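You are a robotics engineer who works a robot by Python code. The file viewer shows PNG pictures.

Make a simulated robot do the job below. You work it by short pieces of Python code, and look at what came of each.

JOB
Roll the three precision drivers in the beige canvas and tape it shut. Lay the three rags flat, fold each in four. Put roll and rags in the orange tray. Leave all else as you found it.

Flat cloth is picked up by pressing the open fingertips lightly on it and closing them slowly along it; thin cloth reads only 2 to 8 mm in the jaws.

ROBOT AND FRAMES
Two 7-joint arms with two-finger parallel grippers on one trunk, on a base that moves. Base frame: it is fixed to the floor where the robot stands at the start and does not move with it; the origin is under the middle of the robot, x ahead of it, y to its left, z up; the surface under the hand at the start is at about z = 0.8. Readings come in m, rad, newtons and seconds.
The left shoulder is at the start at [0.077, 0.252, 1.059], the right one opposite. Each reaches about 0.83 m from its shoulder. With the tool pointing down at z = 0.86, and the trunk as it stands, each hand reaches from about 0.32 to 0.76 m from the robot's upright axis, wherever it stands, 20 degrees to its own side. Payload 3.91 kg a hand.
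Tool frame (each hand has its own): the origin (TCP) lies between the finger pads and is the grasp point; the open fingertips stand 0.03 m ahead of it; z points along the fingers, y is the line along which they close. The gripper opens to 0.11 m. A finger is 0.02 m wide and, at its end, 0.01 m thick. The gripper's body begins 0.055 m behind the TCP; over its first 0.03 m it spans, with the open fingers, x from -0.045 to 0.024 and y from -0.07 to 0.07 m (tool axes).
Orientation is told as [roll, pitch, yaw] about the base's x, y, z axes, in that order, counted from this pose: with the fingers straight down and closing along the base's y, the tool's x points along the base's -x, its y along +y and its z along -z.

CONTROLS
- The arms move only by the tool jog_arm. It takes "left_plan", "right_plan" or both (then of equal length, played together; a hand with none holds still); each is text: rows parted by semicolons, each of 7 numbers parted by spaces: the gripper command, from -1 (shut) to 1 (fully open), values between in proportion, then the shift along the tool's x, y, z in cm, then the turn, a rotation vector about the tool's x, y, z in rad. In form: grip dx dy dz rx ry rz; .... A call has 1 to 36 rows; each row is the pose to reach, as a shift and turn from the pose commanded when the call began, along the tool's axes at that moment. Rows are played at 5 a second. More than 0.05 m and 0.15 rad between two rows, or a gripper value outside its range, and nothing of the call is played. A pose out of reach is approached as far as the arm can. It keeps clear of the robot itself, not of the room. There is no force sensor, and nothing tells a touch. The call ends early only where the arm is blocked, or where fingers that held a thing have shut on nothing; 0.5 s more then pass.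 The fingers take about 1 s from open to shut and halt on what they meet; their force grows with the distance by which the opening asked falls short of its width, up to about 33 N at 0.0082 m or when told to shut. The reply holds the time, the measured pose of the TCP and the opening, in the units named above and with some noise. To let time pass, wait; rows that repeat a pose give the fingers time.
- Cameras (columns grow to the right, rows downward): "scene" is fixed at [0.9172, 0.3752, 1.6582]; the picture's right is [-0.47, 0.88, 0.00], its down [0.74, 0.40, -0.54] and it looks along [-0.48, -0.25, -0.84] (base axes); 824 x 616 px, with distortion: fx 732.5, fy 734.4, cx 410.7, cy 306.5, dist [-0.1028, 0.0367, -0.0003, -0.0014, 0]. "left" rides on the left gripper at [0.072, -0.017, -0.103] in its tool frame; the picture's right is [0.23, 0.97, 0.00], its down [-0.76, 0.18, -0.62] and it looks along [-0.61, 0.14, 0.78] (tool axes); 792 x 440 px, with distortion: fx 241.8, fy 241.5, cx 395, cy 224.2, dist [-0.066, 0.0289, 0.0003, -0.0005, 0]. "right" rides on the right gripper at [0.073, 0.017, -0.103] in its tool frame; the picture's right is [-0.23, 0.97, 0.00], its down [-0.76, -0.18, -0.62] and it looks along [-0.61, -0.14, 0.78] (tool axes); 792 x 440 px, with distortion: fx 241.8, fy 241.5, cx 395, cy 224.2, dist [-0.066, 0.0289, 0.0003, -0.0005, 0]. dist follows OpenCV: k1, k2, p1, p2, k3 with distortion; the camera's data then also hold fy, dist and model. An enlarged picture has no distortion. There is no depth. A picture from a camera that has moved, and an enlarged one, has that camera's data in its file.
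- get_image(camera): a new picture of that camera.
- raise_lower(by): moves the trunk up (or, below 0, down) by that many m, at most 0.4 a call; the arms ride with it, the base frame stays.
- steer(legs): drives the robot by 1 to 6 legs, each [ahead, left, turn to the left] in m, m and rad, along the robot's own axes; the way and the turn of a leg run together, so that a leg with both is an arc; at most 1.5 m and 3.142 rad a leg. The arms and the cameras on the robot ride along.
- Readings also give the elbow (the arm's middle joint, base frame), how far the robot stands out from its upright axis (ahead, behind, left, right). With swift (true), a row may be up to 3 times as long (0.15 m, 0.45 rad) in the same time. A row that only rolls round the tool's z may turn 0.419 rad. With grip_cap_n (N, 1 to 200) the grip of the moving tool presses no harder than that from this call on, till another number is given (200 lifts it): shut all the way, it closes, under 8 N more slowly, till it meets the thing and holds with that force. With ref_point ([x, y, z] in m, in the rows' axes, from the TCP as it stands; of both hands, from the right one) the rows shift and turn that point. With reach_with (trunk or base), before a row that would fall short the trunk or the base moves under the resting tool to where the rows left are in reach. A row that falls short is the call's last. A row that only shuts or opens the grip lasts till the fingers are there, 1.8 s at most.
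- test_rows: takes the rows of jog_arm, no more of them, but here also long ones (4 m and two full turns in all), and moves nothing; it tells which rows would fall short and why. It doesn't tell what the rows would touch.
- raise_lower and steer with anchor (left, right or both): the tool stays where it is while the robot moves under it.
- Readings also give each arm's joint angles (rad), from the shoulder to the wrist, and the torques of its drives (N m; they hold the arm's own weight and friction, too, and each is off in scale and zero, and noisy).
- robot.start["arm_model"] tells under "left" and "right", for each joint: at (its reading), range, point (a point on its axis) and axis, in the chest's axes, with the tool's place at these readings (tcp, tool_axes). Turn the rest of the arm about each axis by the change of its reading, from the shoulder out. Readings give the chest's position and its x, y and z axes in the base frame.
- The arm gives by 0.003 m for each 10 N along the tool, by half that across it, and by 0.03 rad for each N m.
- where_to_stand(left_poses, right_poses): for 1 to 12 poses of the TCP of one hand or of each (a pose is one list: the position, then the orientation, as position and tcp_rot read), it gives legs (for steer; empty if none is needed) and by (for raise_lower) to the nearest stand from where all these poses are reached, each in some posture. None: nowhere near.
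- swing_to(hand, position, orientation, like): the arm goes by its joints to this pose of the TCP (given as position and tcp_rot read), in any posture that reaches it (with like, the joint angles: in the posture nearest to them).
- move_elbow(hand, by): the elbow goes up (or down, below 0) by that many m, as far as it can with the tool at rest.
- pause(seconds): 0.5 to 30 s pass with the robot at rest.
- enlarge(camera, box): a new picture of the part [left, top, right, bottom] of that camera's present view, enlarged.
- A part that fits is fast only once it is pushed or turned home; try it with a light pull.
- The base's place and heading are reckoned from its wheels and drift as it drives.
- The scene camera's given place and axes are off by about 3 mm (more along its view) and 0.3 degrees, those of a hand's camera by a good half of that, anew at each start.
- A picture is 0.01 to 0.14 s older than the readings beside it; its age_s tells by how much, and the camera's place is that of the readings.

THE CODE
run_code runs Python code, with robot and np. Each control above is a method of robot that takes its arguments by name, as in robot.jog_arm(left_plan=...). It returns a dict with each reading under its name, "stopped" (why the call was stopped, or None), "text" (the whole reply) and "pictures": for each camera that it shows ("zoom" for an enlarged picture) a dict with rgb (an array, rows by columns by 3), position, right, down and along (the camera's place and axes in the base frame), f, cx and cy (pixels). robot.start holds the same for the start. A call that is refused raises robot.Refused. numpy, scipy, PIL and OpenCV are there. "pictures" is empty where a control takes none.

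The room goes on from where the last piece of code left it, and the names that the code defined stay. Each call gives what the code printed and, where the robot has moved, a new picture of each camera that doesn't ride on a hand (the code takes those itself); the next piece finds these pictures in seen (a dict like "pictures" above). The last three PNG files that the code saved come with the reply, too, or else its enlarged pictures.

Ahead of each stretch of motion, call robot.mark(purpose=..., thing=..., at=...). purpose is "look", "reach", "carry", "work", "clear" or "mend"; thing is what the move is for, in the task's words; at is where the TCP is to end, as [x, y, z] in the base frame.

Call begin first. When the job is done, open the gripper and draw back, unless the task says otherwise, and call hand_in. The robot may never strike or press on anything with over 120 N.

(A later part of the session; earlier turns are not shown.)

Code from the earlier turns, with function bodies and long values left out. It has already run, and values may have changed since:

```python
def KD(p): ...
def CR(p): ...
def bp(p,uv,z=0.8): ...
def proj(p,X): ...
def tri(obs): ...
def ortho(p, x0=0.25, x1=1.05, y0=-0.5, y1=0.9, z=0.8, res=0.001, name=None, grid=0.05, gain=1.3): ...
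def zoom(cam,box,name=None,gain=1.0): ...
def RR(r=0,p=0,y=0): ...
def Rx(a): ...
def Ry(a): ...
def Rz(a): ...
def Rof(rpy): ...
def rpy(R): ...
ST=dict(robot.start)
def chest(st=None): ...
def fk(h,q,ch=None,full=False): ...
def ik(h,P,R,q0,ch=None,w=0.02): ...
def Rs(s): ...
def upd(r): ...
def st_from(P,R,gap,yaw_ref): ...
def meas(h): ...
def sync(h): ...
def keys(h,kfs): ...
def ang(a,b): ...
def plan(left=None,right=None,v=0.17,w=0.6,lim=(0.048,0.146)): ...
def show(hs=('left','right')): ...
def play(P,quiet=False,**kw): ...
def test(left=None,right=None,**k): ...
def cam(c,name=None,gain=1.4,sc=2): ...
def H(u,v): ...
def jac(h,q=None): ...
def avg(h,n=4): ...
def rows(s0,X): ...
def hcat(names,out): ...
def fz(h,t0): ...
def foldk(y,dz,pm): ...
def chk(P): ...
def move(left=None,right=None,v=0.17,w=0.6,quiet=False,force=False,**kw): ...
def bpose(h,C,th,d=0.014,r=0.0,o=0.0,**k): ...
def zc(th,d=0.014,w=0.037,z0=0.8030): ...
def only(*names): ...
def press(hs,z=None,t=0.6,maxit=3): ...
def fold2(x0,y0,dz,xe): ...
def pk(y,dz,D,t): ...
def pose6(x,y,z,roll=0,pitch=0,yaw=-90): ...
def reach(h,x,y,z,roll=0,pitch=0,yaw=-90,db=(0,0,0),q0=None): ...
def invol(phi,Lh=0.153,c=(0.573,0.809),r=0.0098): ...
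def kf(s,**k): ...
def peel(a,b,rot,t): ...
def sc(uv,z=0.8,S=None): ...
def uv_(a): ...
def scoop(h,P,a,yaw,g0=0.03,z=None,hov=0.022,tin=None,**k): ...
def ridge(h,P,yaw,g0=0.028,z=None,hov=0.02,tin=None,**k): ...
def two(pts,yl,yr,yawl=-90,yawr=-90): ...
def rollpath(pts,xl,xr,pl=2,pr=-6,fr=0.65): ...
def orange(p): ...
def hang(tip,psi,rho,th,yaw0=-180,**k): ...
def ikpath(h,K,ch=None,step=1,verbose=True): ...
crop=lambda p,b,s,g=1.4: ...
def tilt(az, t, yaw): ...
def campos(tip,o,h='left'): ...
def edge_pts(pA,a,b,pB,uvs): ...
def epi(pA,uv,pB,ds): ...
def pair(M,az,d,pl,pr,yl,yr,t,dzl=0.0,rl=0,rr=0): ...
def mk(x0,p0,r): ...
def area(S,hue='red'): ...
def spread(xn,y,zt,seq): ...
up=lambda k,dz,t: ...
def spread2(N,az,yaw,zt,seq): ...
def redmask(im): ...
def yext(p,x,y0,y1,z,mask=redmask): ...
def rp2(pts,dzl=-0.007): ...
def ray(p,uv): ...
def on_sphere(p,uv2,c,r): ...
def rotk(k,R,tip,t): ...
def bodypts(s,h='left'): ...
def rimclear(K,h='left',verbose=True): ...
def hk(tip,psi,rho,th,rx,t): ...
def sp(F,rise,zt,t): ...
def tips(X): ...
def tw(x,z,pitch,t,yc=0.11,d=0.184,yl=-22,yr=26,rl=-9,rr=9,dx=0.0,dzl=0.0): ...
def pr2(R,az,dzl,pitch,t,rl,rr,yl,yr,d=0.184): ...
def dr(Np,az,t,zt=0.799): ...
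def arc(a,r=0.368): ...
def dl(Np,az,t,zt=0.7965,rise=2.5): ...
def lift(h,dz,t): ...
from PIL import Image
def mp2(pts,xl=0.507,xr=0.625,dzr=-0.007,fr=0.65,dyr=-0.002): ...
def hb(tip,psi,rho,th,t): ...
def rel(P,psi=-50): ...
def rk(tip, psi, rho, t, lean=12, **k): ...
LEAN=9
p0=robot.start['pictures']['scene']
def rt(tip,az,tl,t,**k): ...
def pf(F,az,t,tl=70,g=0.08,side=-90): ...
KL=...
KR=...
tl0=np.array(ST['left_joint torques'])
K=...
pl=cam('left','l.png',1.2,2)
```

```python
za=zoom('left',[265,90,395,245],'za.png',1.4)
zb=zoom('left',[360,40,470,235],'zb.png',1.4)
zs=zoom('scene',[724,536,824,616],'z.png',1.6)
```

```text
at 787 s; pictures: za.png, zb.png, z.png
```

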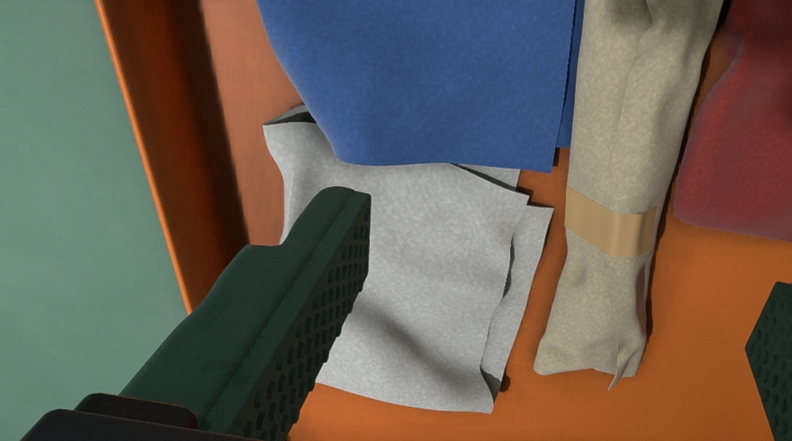

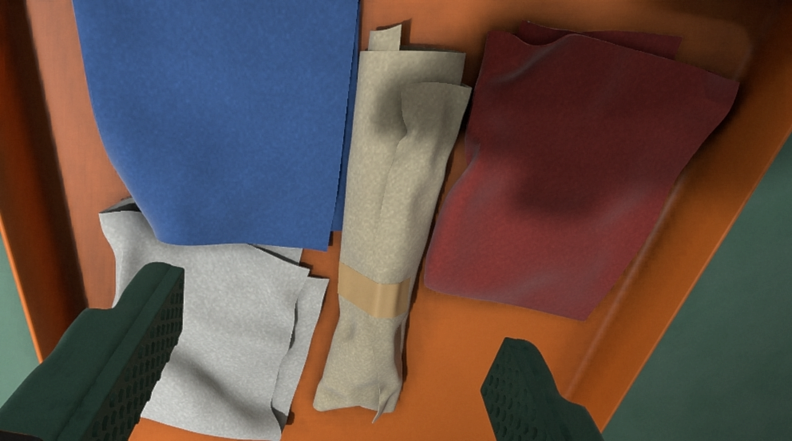

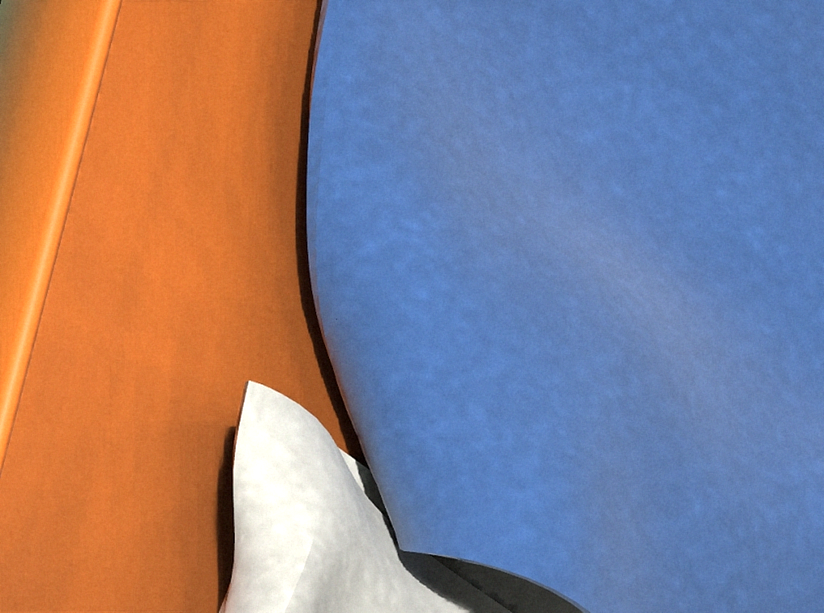

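```python
for ro in (10,16,22):
    K=[dict(tip=[0.66,0.69,0.89],roll=ro,pitch=-2,yaw=-72,g=0.07,t=1.8),dict(tip=[0.70,0.668,0.835],roll=ro,pitch=0,yaw=-90,g=0.068,t=0.8),dict(tip=[0.702,0.668,0.809],t=0.6),dict(tip=[0.729,0.668,0.808],t=0.8)]
    print(ro,chk(plan(K,None))[:150]);rimclear(K);ikpath('left',K,step=10)
```

```text
10 every row is in reach
rim clearance mm [186 181 170 157 144 129 115 102  90  79  70  63  58  53  51  45  35  30  30  30  30  29]
0 [ 0.54  0.76  1.05  4.   -2.   -4.  ] [ 2.77  1.24 -1.86  1.18  1.56 -1.89 -0.18] 0.0 0.0
10 [  0.66   0.68   0.92  10.    -2.   -72.  ] [ 2.41  0.96 -1.89  1.06  1.57 -1.54 -1.18] 0.0 0.0
20 [  0.72   0.66   0.84  10.     0.   -90.  ] [ 2.15  0.6  -1.84  0.45  1.64 -1.43 -1.72] 0.0 0.0
16 every row is in reach
rim clearance mm [186 181 169 156 142 127 113 100  89  78  70  63  57  51  47  38  28  23  23  23  22  22]
0 [ 0.54  0.76  1.05  4.   -2.   -4.  ] [ 2.77  1.24 -1.86  1.18  1.56 -1.89 -0.18] 0.0 0.0
10 [  0.66   0.68   0.92  16.    -2.   -72.  ] [ 2.43  0.96 -1.94  1.13  1.49 -1.53 -1.11] 0.0 0.0
20 [  0.72   0.66   0.84  16.     0.   -90.  ] [ 2.17  0.64 -1.9   0.6   1.56 -1.41 -1.59] 0.0 0.0
22 every row is in reach
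rim clearance mm [186 180 168 155 140 126 112  99  88  78  70  62  54  48  42  31  21  16  16  15  15  15]
0 [ 0.54  0.76  1.05  4.   -2.   -4.  ] [ 2.77  1.24 -1.86  1.18  1.56 -1.89 -0.18] 0.0 0.0
10 [  0.66   0.68   0.92  22.    -2.   -72.  ] [ 2.45  0.95 -1.99  1.19  1.42 -1.54 -1.03] 0.0 0.0
20 [  0.72   0.66   0.84  22.     0.   -90.  ] [ 2.19  0.64 -1.96  0.69  1.48 -1.4  -1.49] 0.0 0.0
at 787 s; pictures: scene
```

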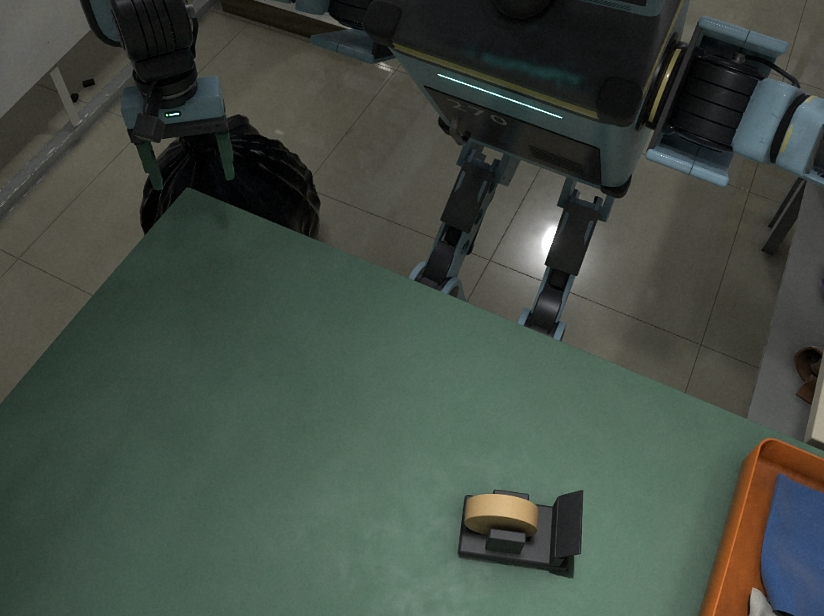

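```python
robot.mark(purpose='mend',thing='white rag',at=[0.729,0.656,0.838])
ro=10
K=[dict(tip=[0.66,0.69,0.89],roll=ro,pitch=-2,yaw=-72,g=0.07,t=1.8),dict(tip=[0.70,0.662,0.836],roll=ro,pitch=0,yaw=-90,g=0.068,t=0.8)]
move(left=K)
tl0=np.array(ST['left_joint torques'])
pl=cam('left','l.png',1.3,2)
```

```text
rows 14 t 790.1
left meas [  0.7005   0.6555   0.8644   9.798    0.1427 -90.1566   0.0694] 
   err mm [ 0.5 -1.3 -1.1] deg [-0.2  0.1 -0.2] q [2.258, 0.777, -1.859, 0.812, 1.602, -1.485, -1.546] tau [13.53, -1.05, 6.56, -1.44, -0.13, 0.11, 0.1]
at 790 s; pictures: scene, l.png
```

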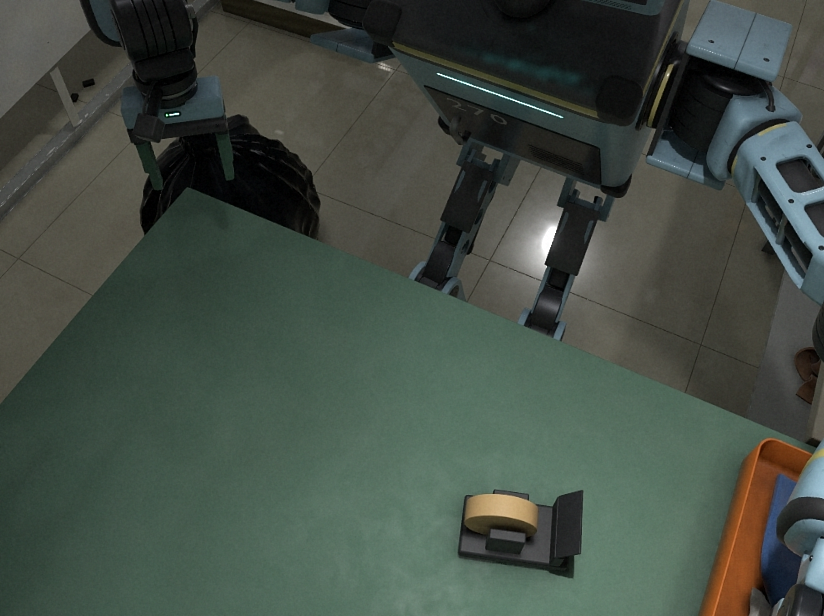

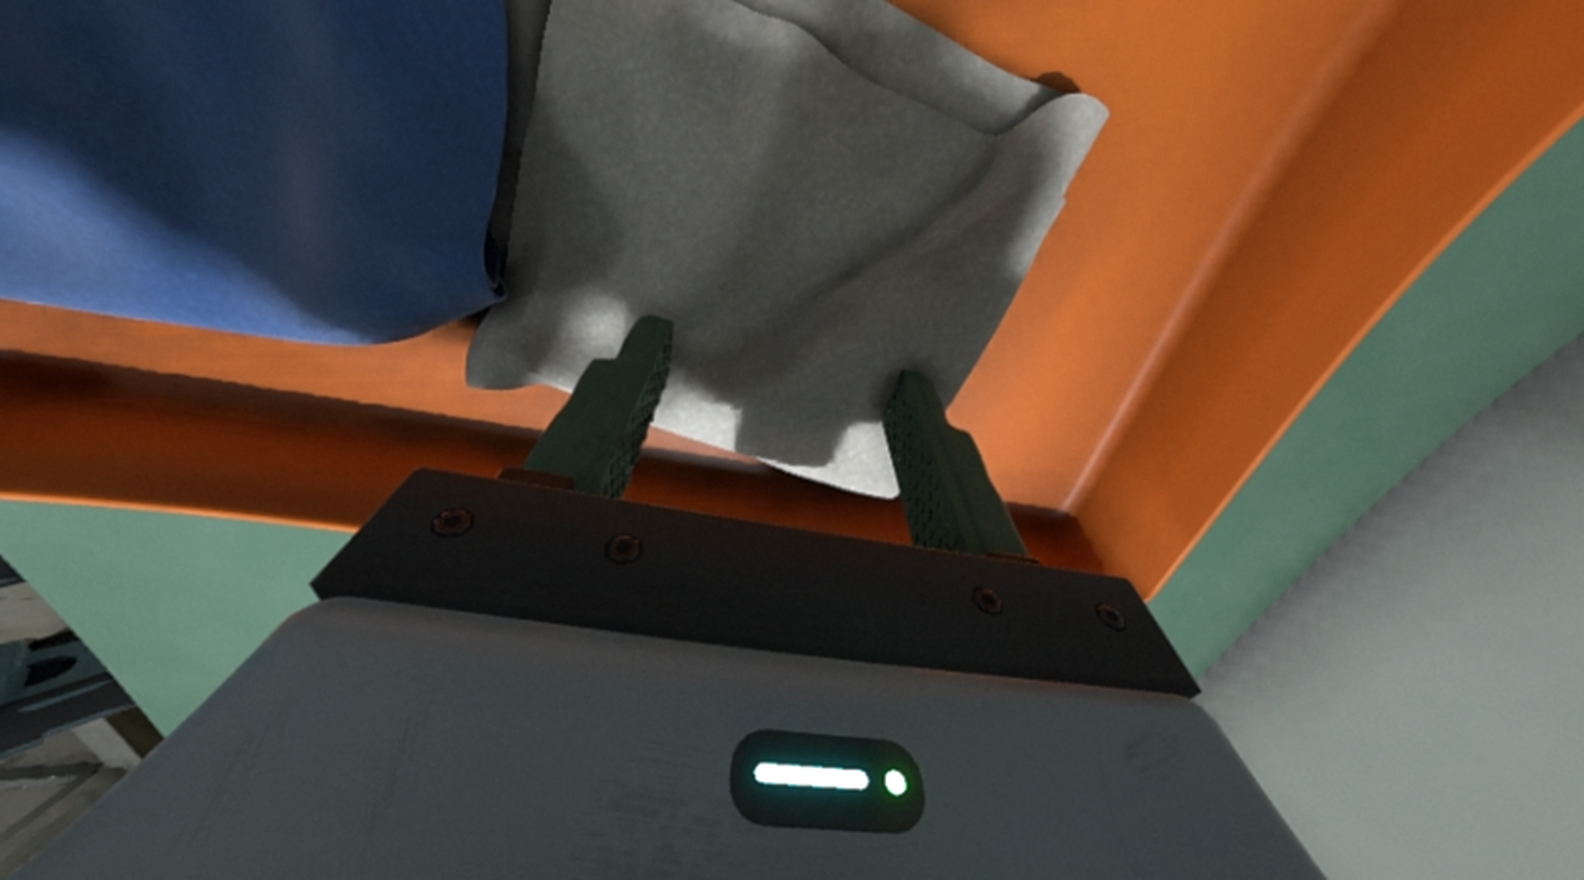

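```python
move(left=[dict(tip=[0.701,0.660,0.8088],t=0.8)])
print(fz('left',tl0))
pl=cam('left','l.png',1.5,2)
```

```text
rows 4 t 791.2
left meas [  0.7007   0.6542   0.838    9.7977   0.1044 -90.0502   0.0665] 
   err mm [-0.3 -0.6 -0.3] deg [-0.2  0.1 -0.1] q [2.238, 0.77, -1.909, 0.812, 1.637, -1.424, -1.534] tau [13.07, -1.48, 6.58, -1.68, -0.07, 0.06, 0.08]
0.7133726197458046
at 791 s; pictures: scene, l.png
```

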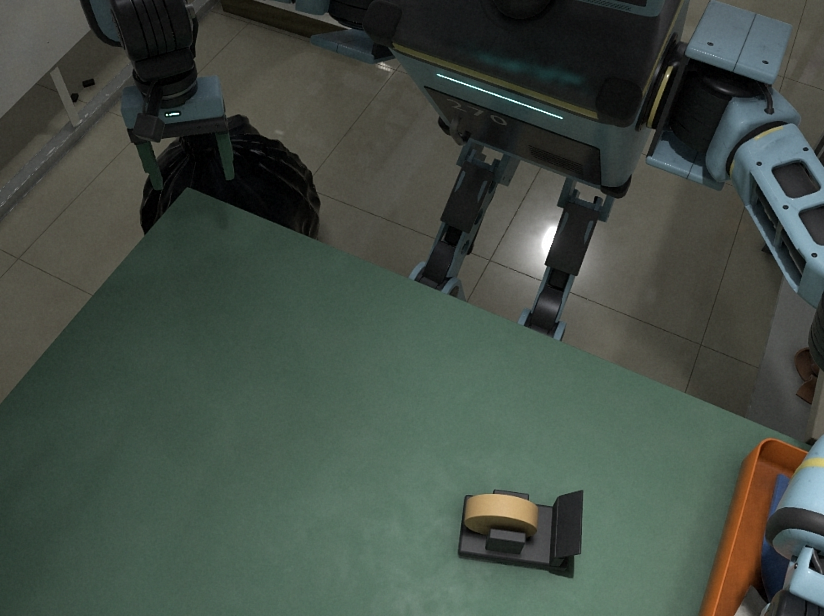

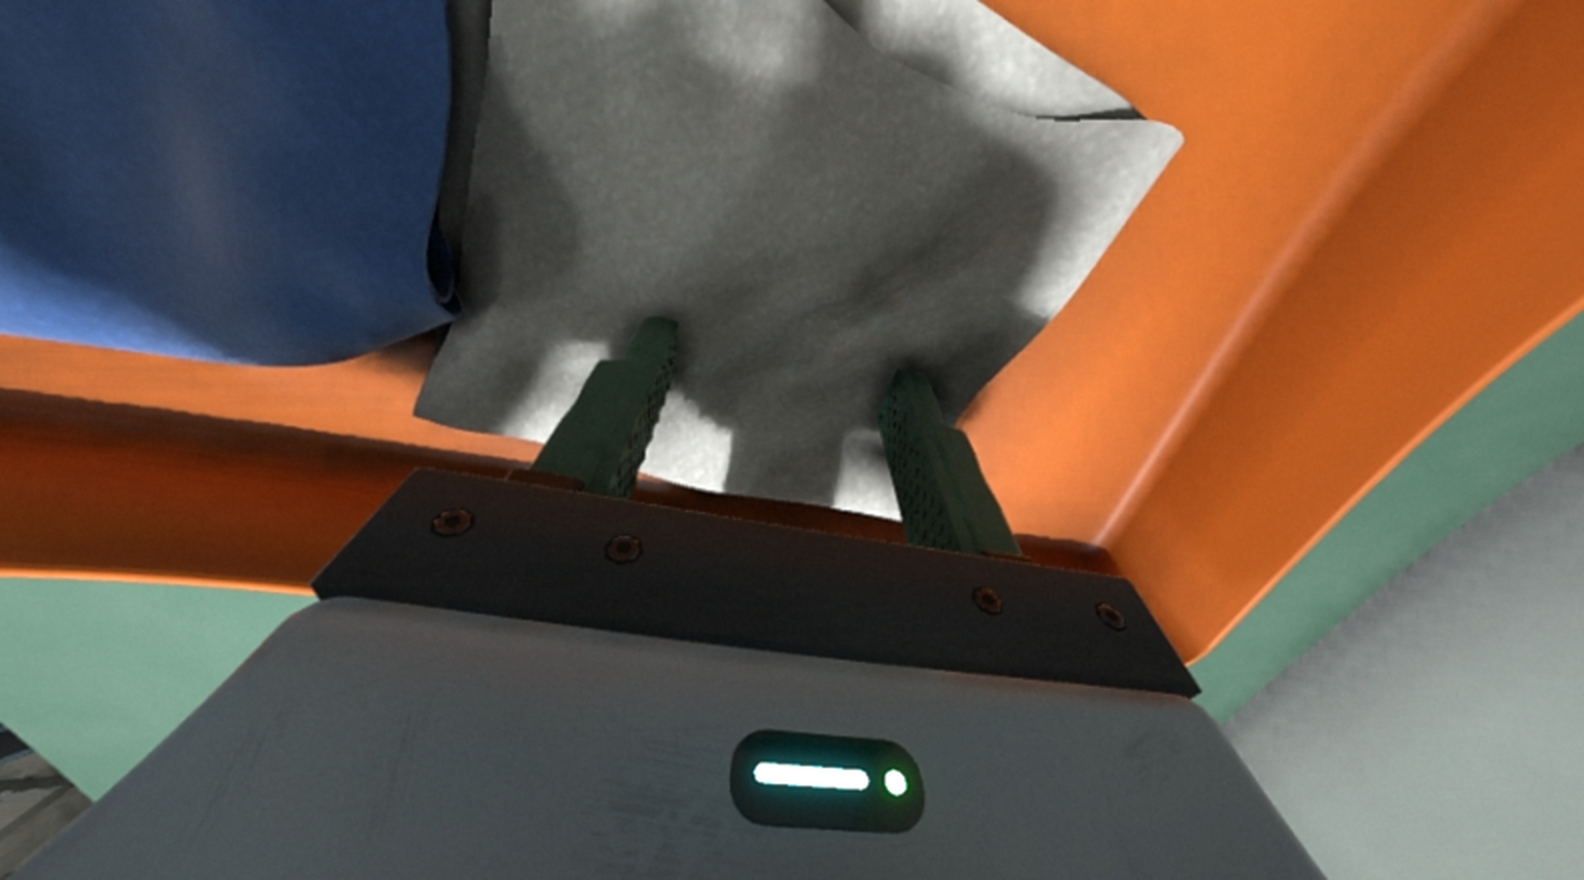

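```python
K=[dict(tip=[0.702,0.660,0.8072],t=0.4),dict(tip=[0.732,0.664,0.8072],t=1.0)]
move(left=K)
print(fz('left',tl0))
pl=cam('left','l.png',1.5,2)
```

```text
rows 7 t 793.1
left meas [  0.7321   0.6575   0.8364   9.6833   0.1528 -90.0988   0.0665] 
   err mm [ 0.1 -1.3 -0.3] deg [-0.3  0.2 -0.1] q [2.14, 0.513, -1.854, 0.281, 1.679, -1.45, -1.801] tau [14.52, 0.47, 2.27, -1.81, -0.13, 0.22, 0.1]
-0.9904369726692364
at 793 s; pictures: scene, l.png
```

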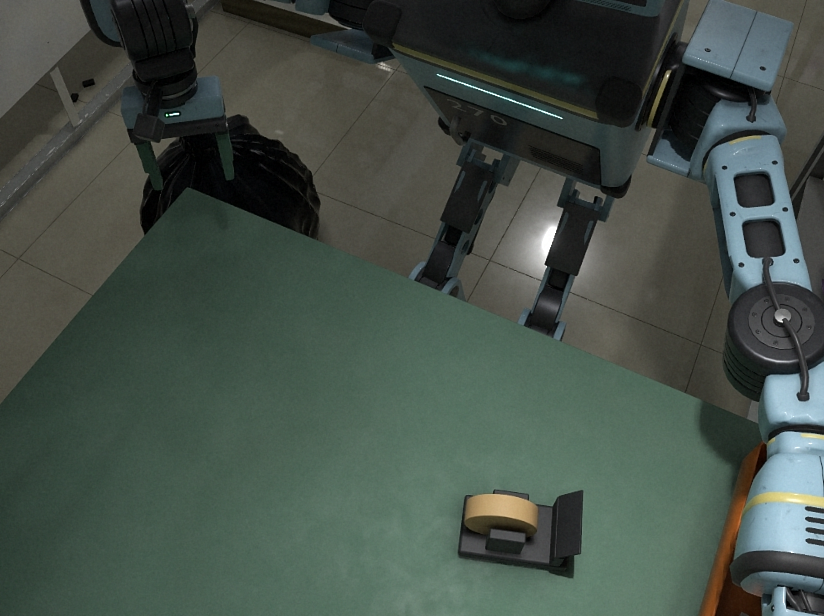

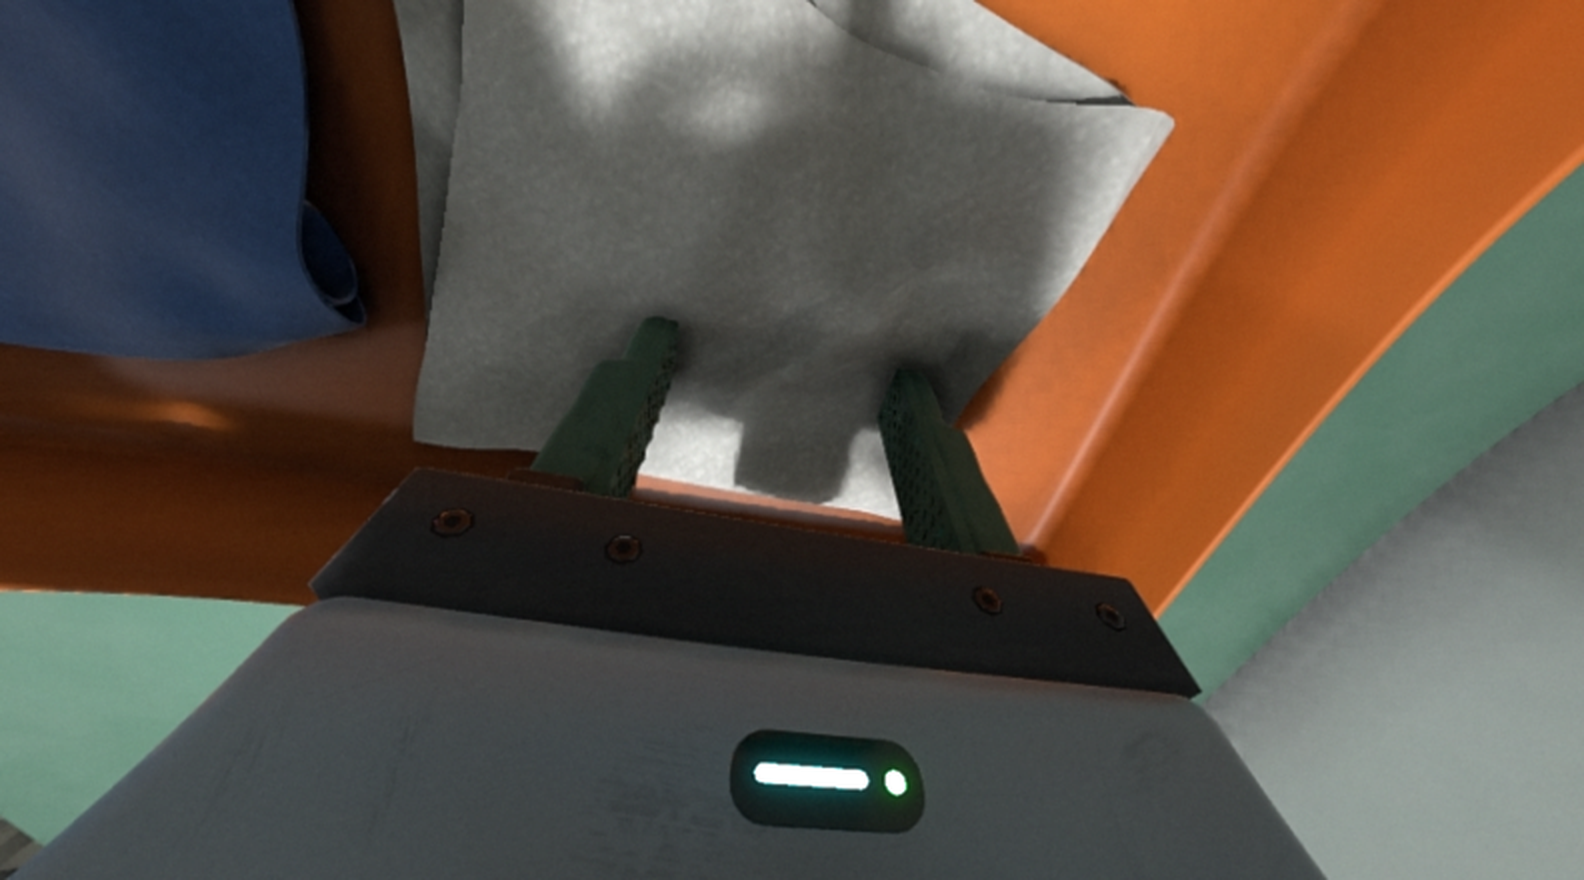

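```python
robot.mark(purpose='clear',thing='white rag',at=[0.62,0.675,0.95])
K=[dict(tip=[0.727,0.664,0.845],t=0.6),dict(tip=[0.62,0.675,0.92],roll=4,pitch=0,yaw=-90,g=0.068,t=1.0)]
move(left=K)
pl=cam('left','l.png',1.3,2)
ortho(pl,0.38,0.90,0.55,0.90,0.812,0.0005,'o.png',0.05,1.3)
zs=zoom('scene',[724,536,824,616],'z.png',1.6)
```

```text
rows 8 t 795.2
left meas [  0.6196   0.6718   0.9487   4.1253  -0.0008 -90.0117   0.0665] 
   err mm [-0.4 -1.1 -1.2] deg [ 0.1 -0.  -0. ] q [2.492, 1.075, -1.845, 1.21, 1.641, -1.669, -1.463] tau [10.49, -5.74, 9.28, -1.16, 0.04, -0.07, 0.09]
at 795 s; pictures: scene, l.png, o.png, z.png
```

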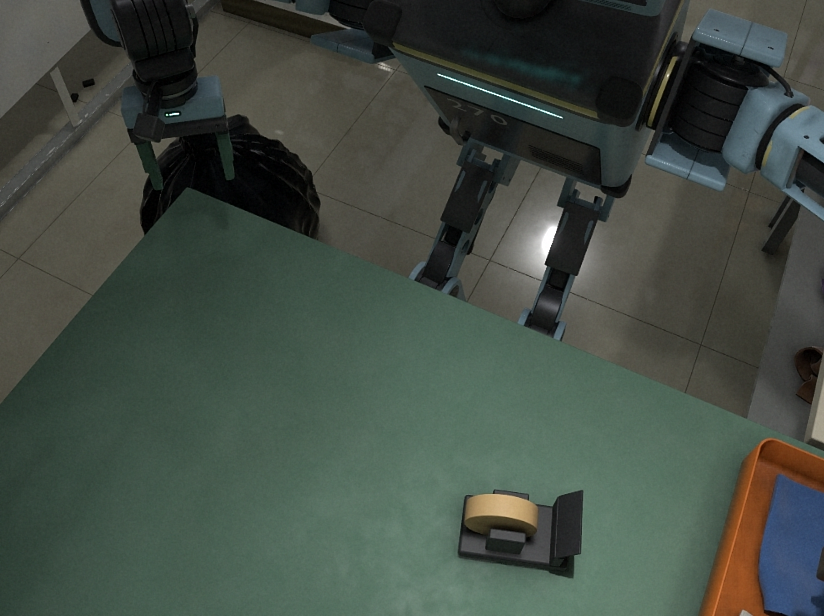

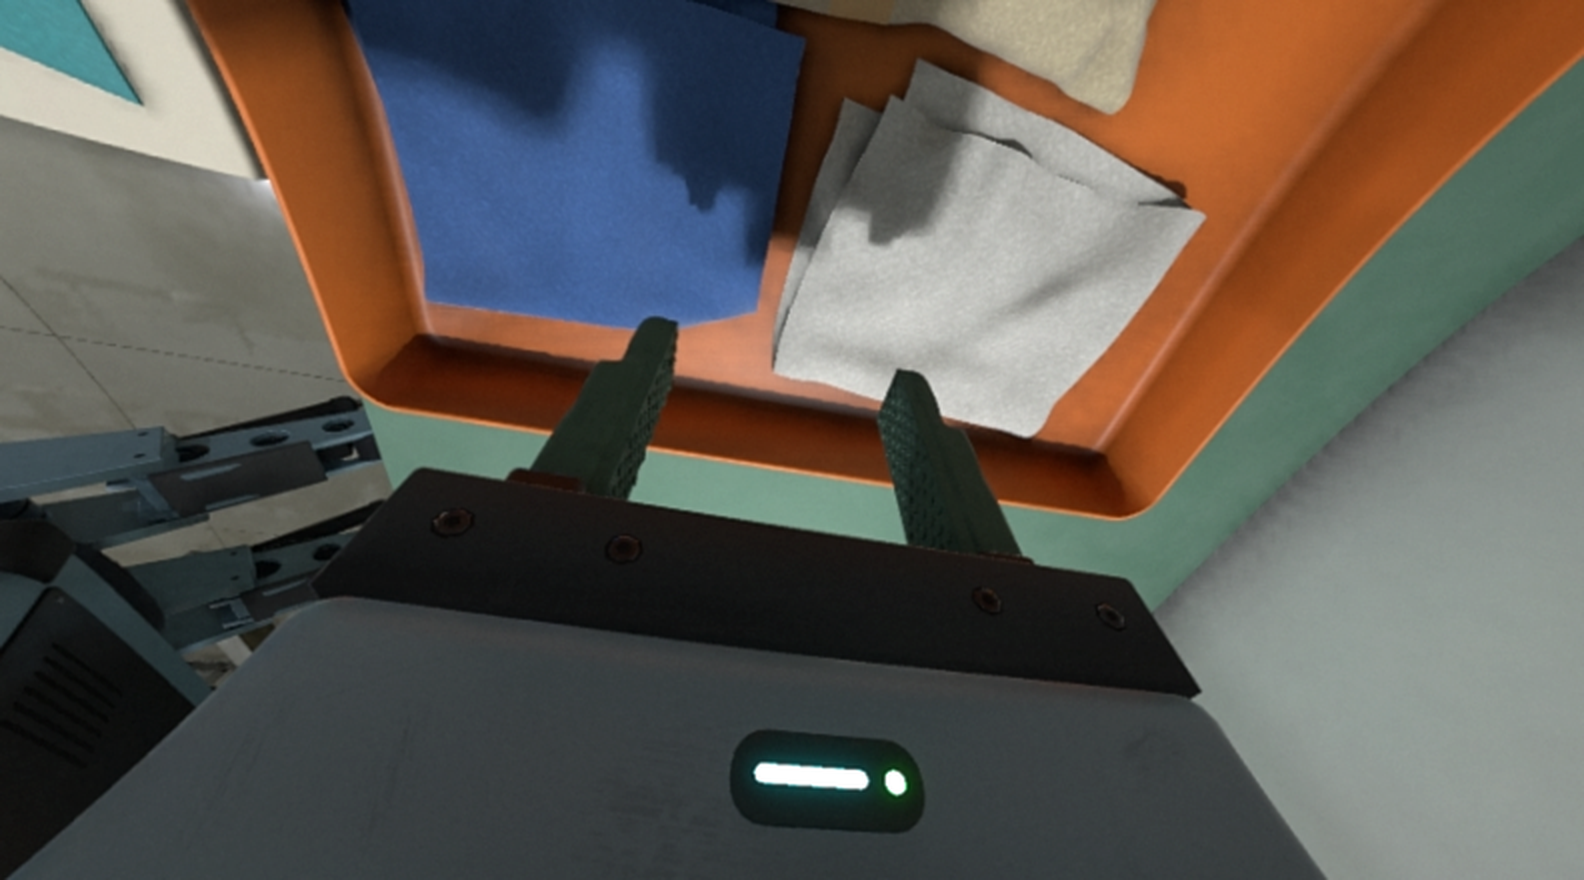

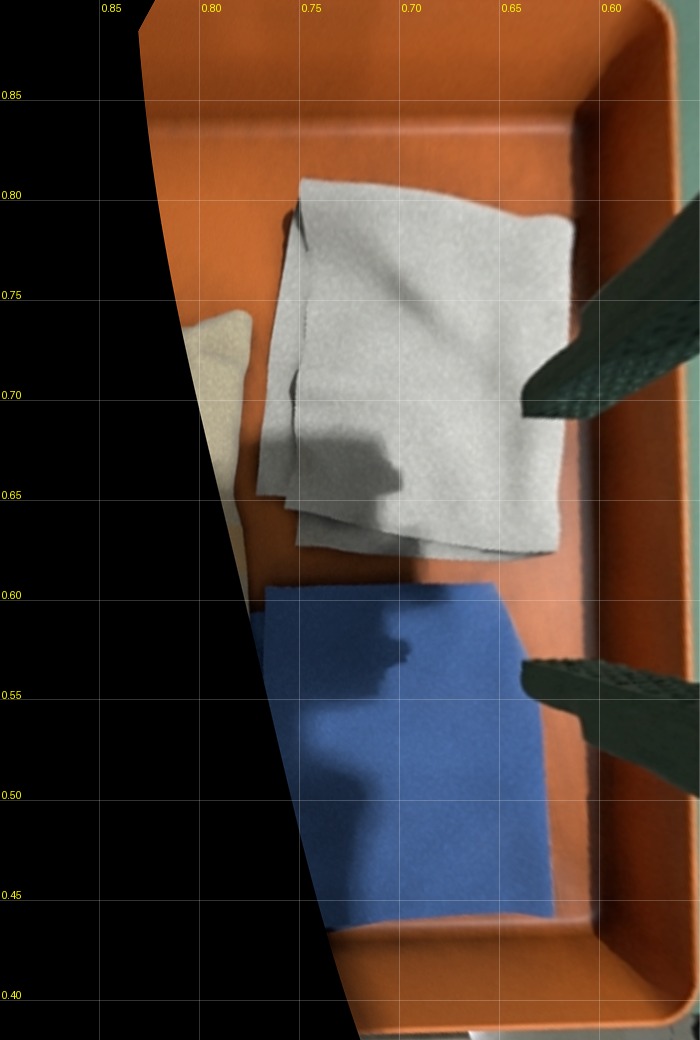

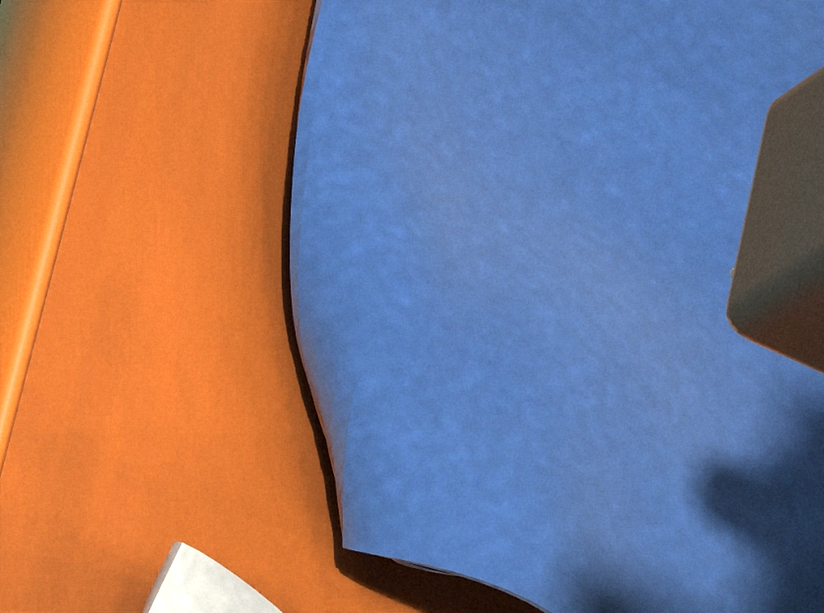

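```python
robot.mark(purpose='clear',thing='orange tray',at=[0.46,0.47,1.03])
K=[dict(tip=[0.53,0.60,0.985],roll=6,pitch=-4,yaw=-70,g=0.085,t=1.0),dict(tip=[0.47,0.47,1.0],roll=10,pitch=-8,yaw=-45,g=0.09,t=1.2)]
move(left=K)
pl=cam('left','l.png',1.2,2)
ps=cam('scene')
a=np.clip(p0['rgb']*1.5,0,255).astype(np.uint8);b=np.clip(ps['rgb']*1.5,0,255).astype(np.uint8)
Image.fromarray(((a.astype(int)+b)//2).astype(np.uint8)).resize((1648,1232),Image.LANCZOS).save('s.png')
```

```text
rows 11 t 797.8
left meas [  0.4654   0.4642   1.0287  10.1129  -7.8963 -45.0409   0.0895] 
   err mm [-0.5 -0.6 -0.6] deg [ 0.1  0.1 -0. ] q [2.737, 1.162, -1.688, 2.196, 1.801, -1.861, 0.237] tau [6.84, -6.86, 7.7, -2.82, -0.09, -0.17, 0.02]
at 798 s; pictures: scene, l.png, s.png
```

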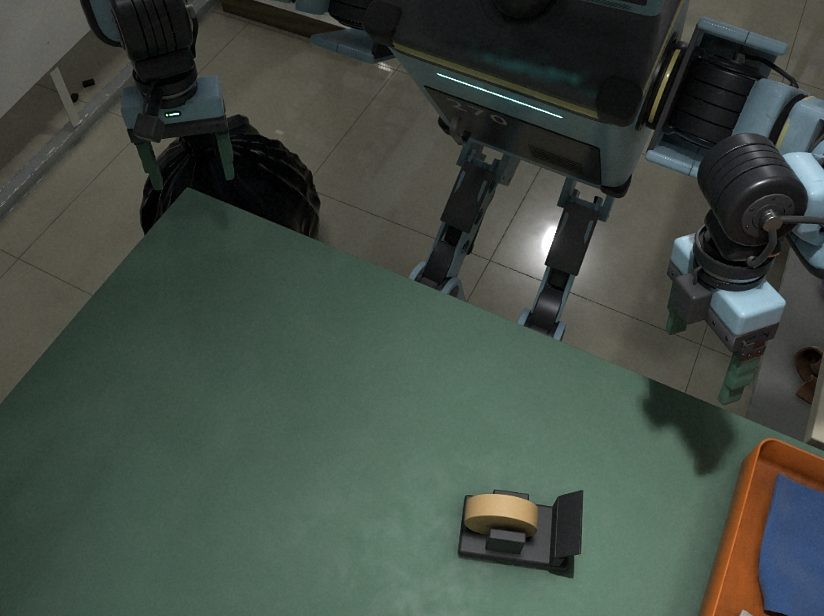

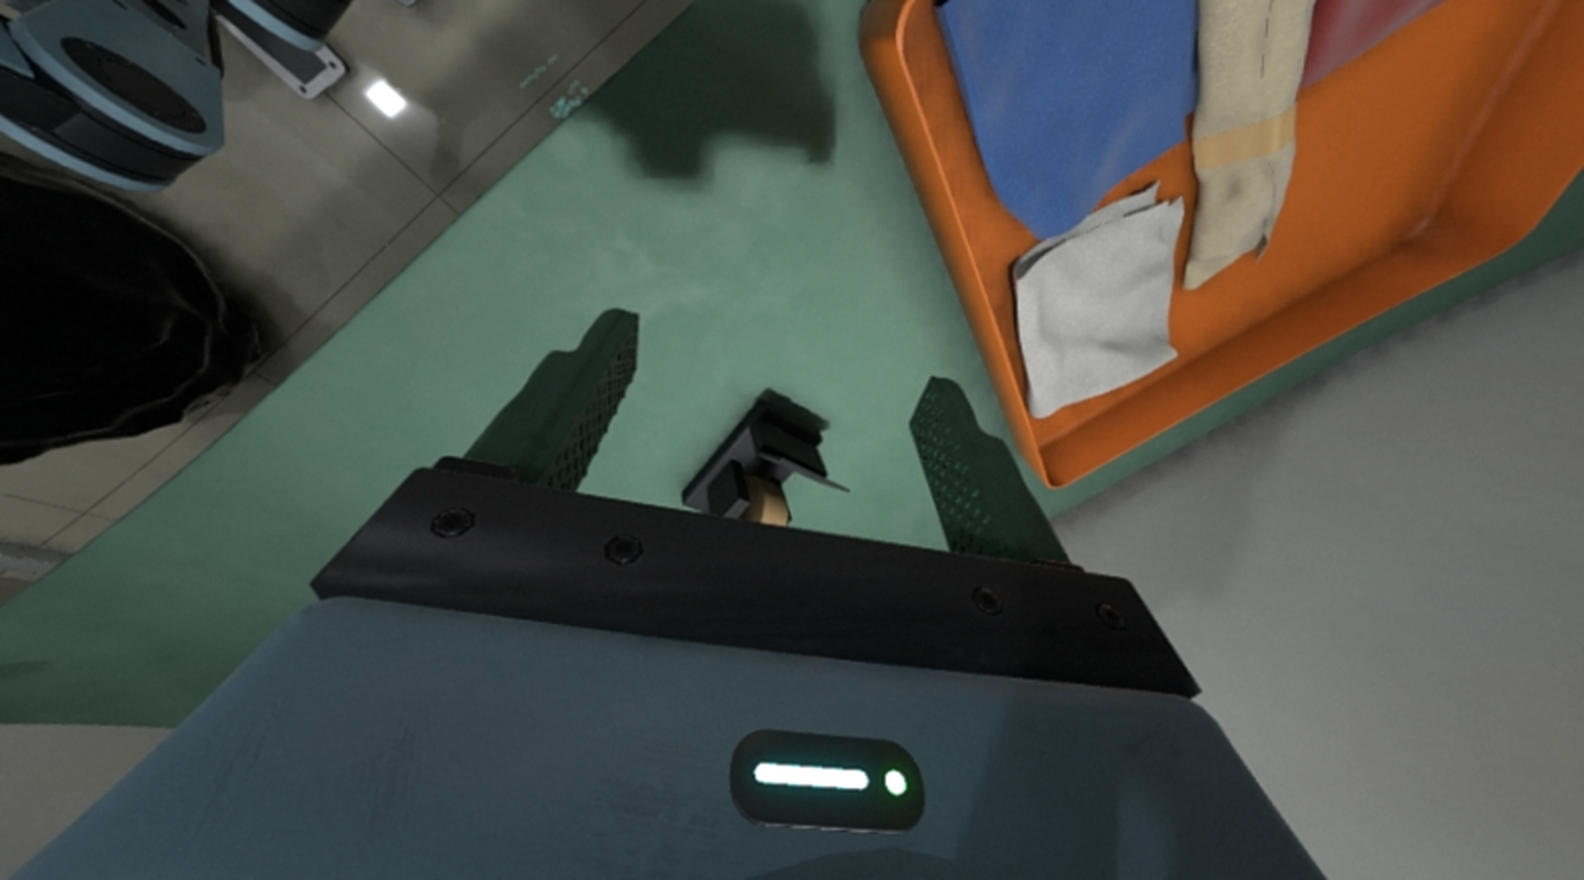

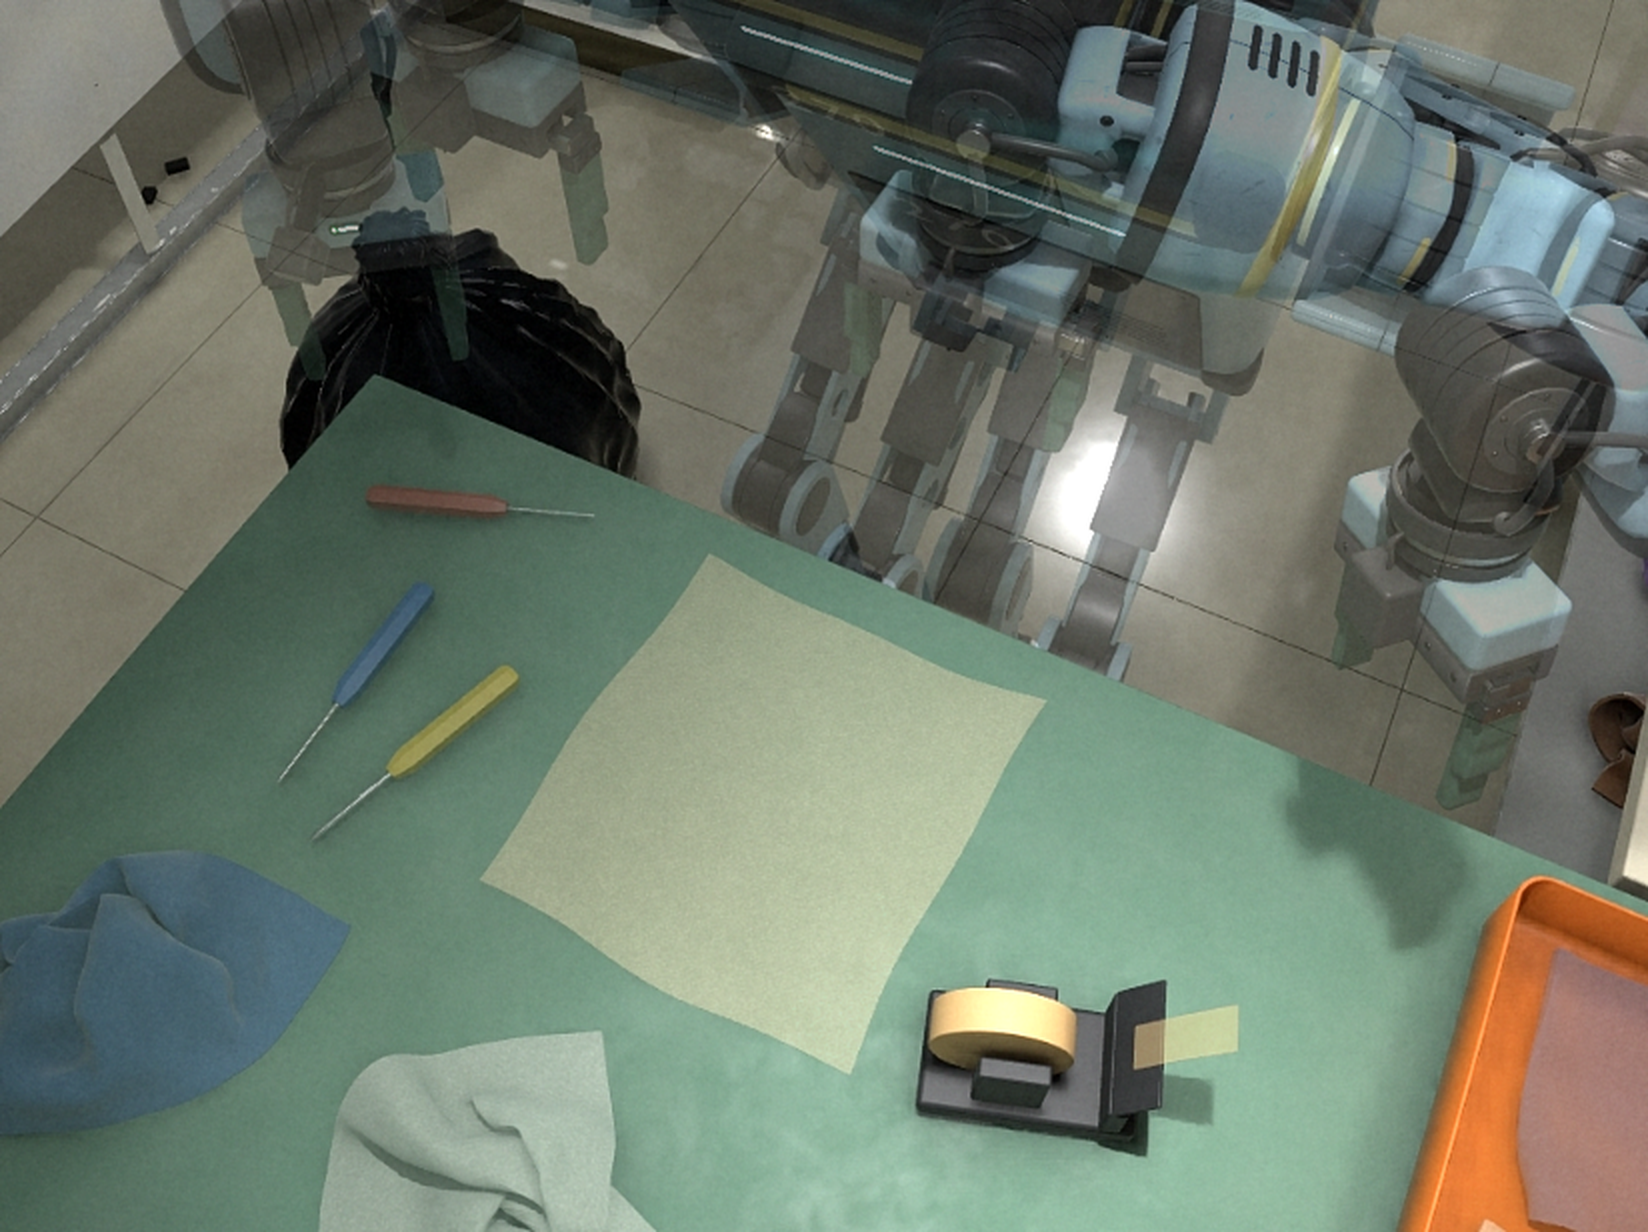

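Request:
hand_in()

```text
Handed in.
```

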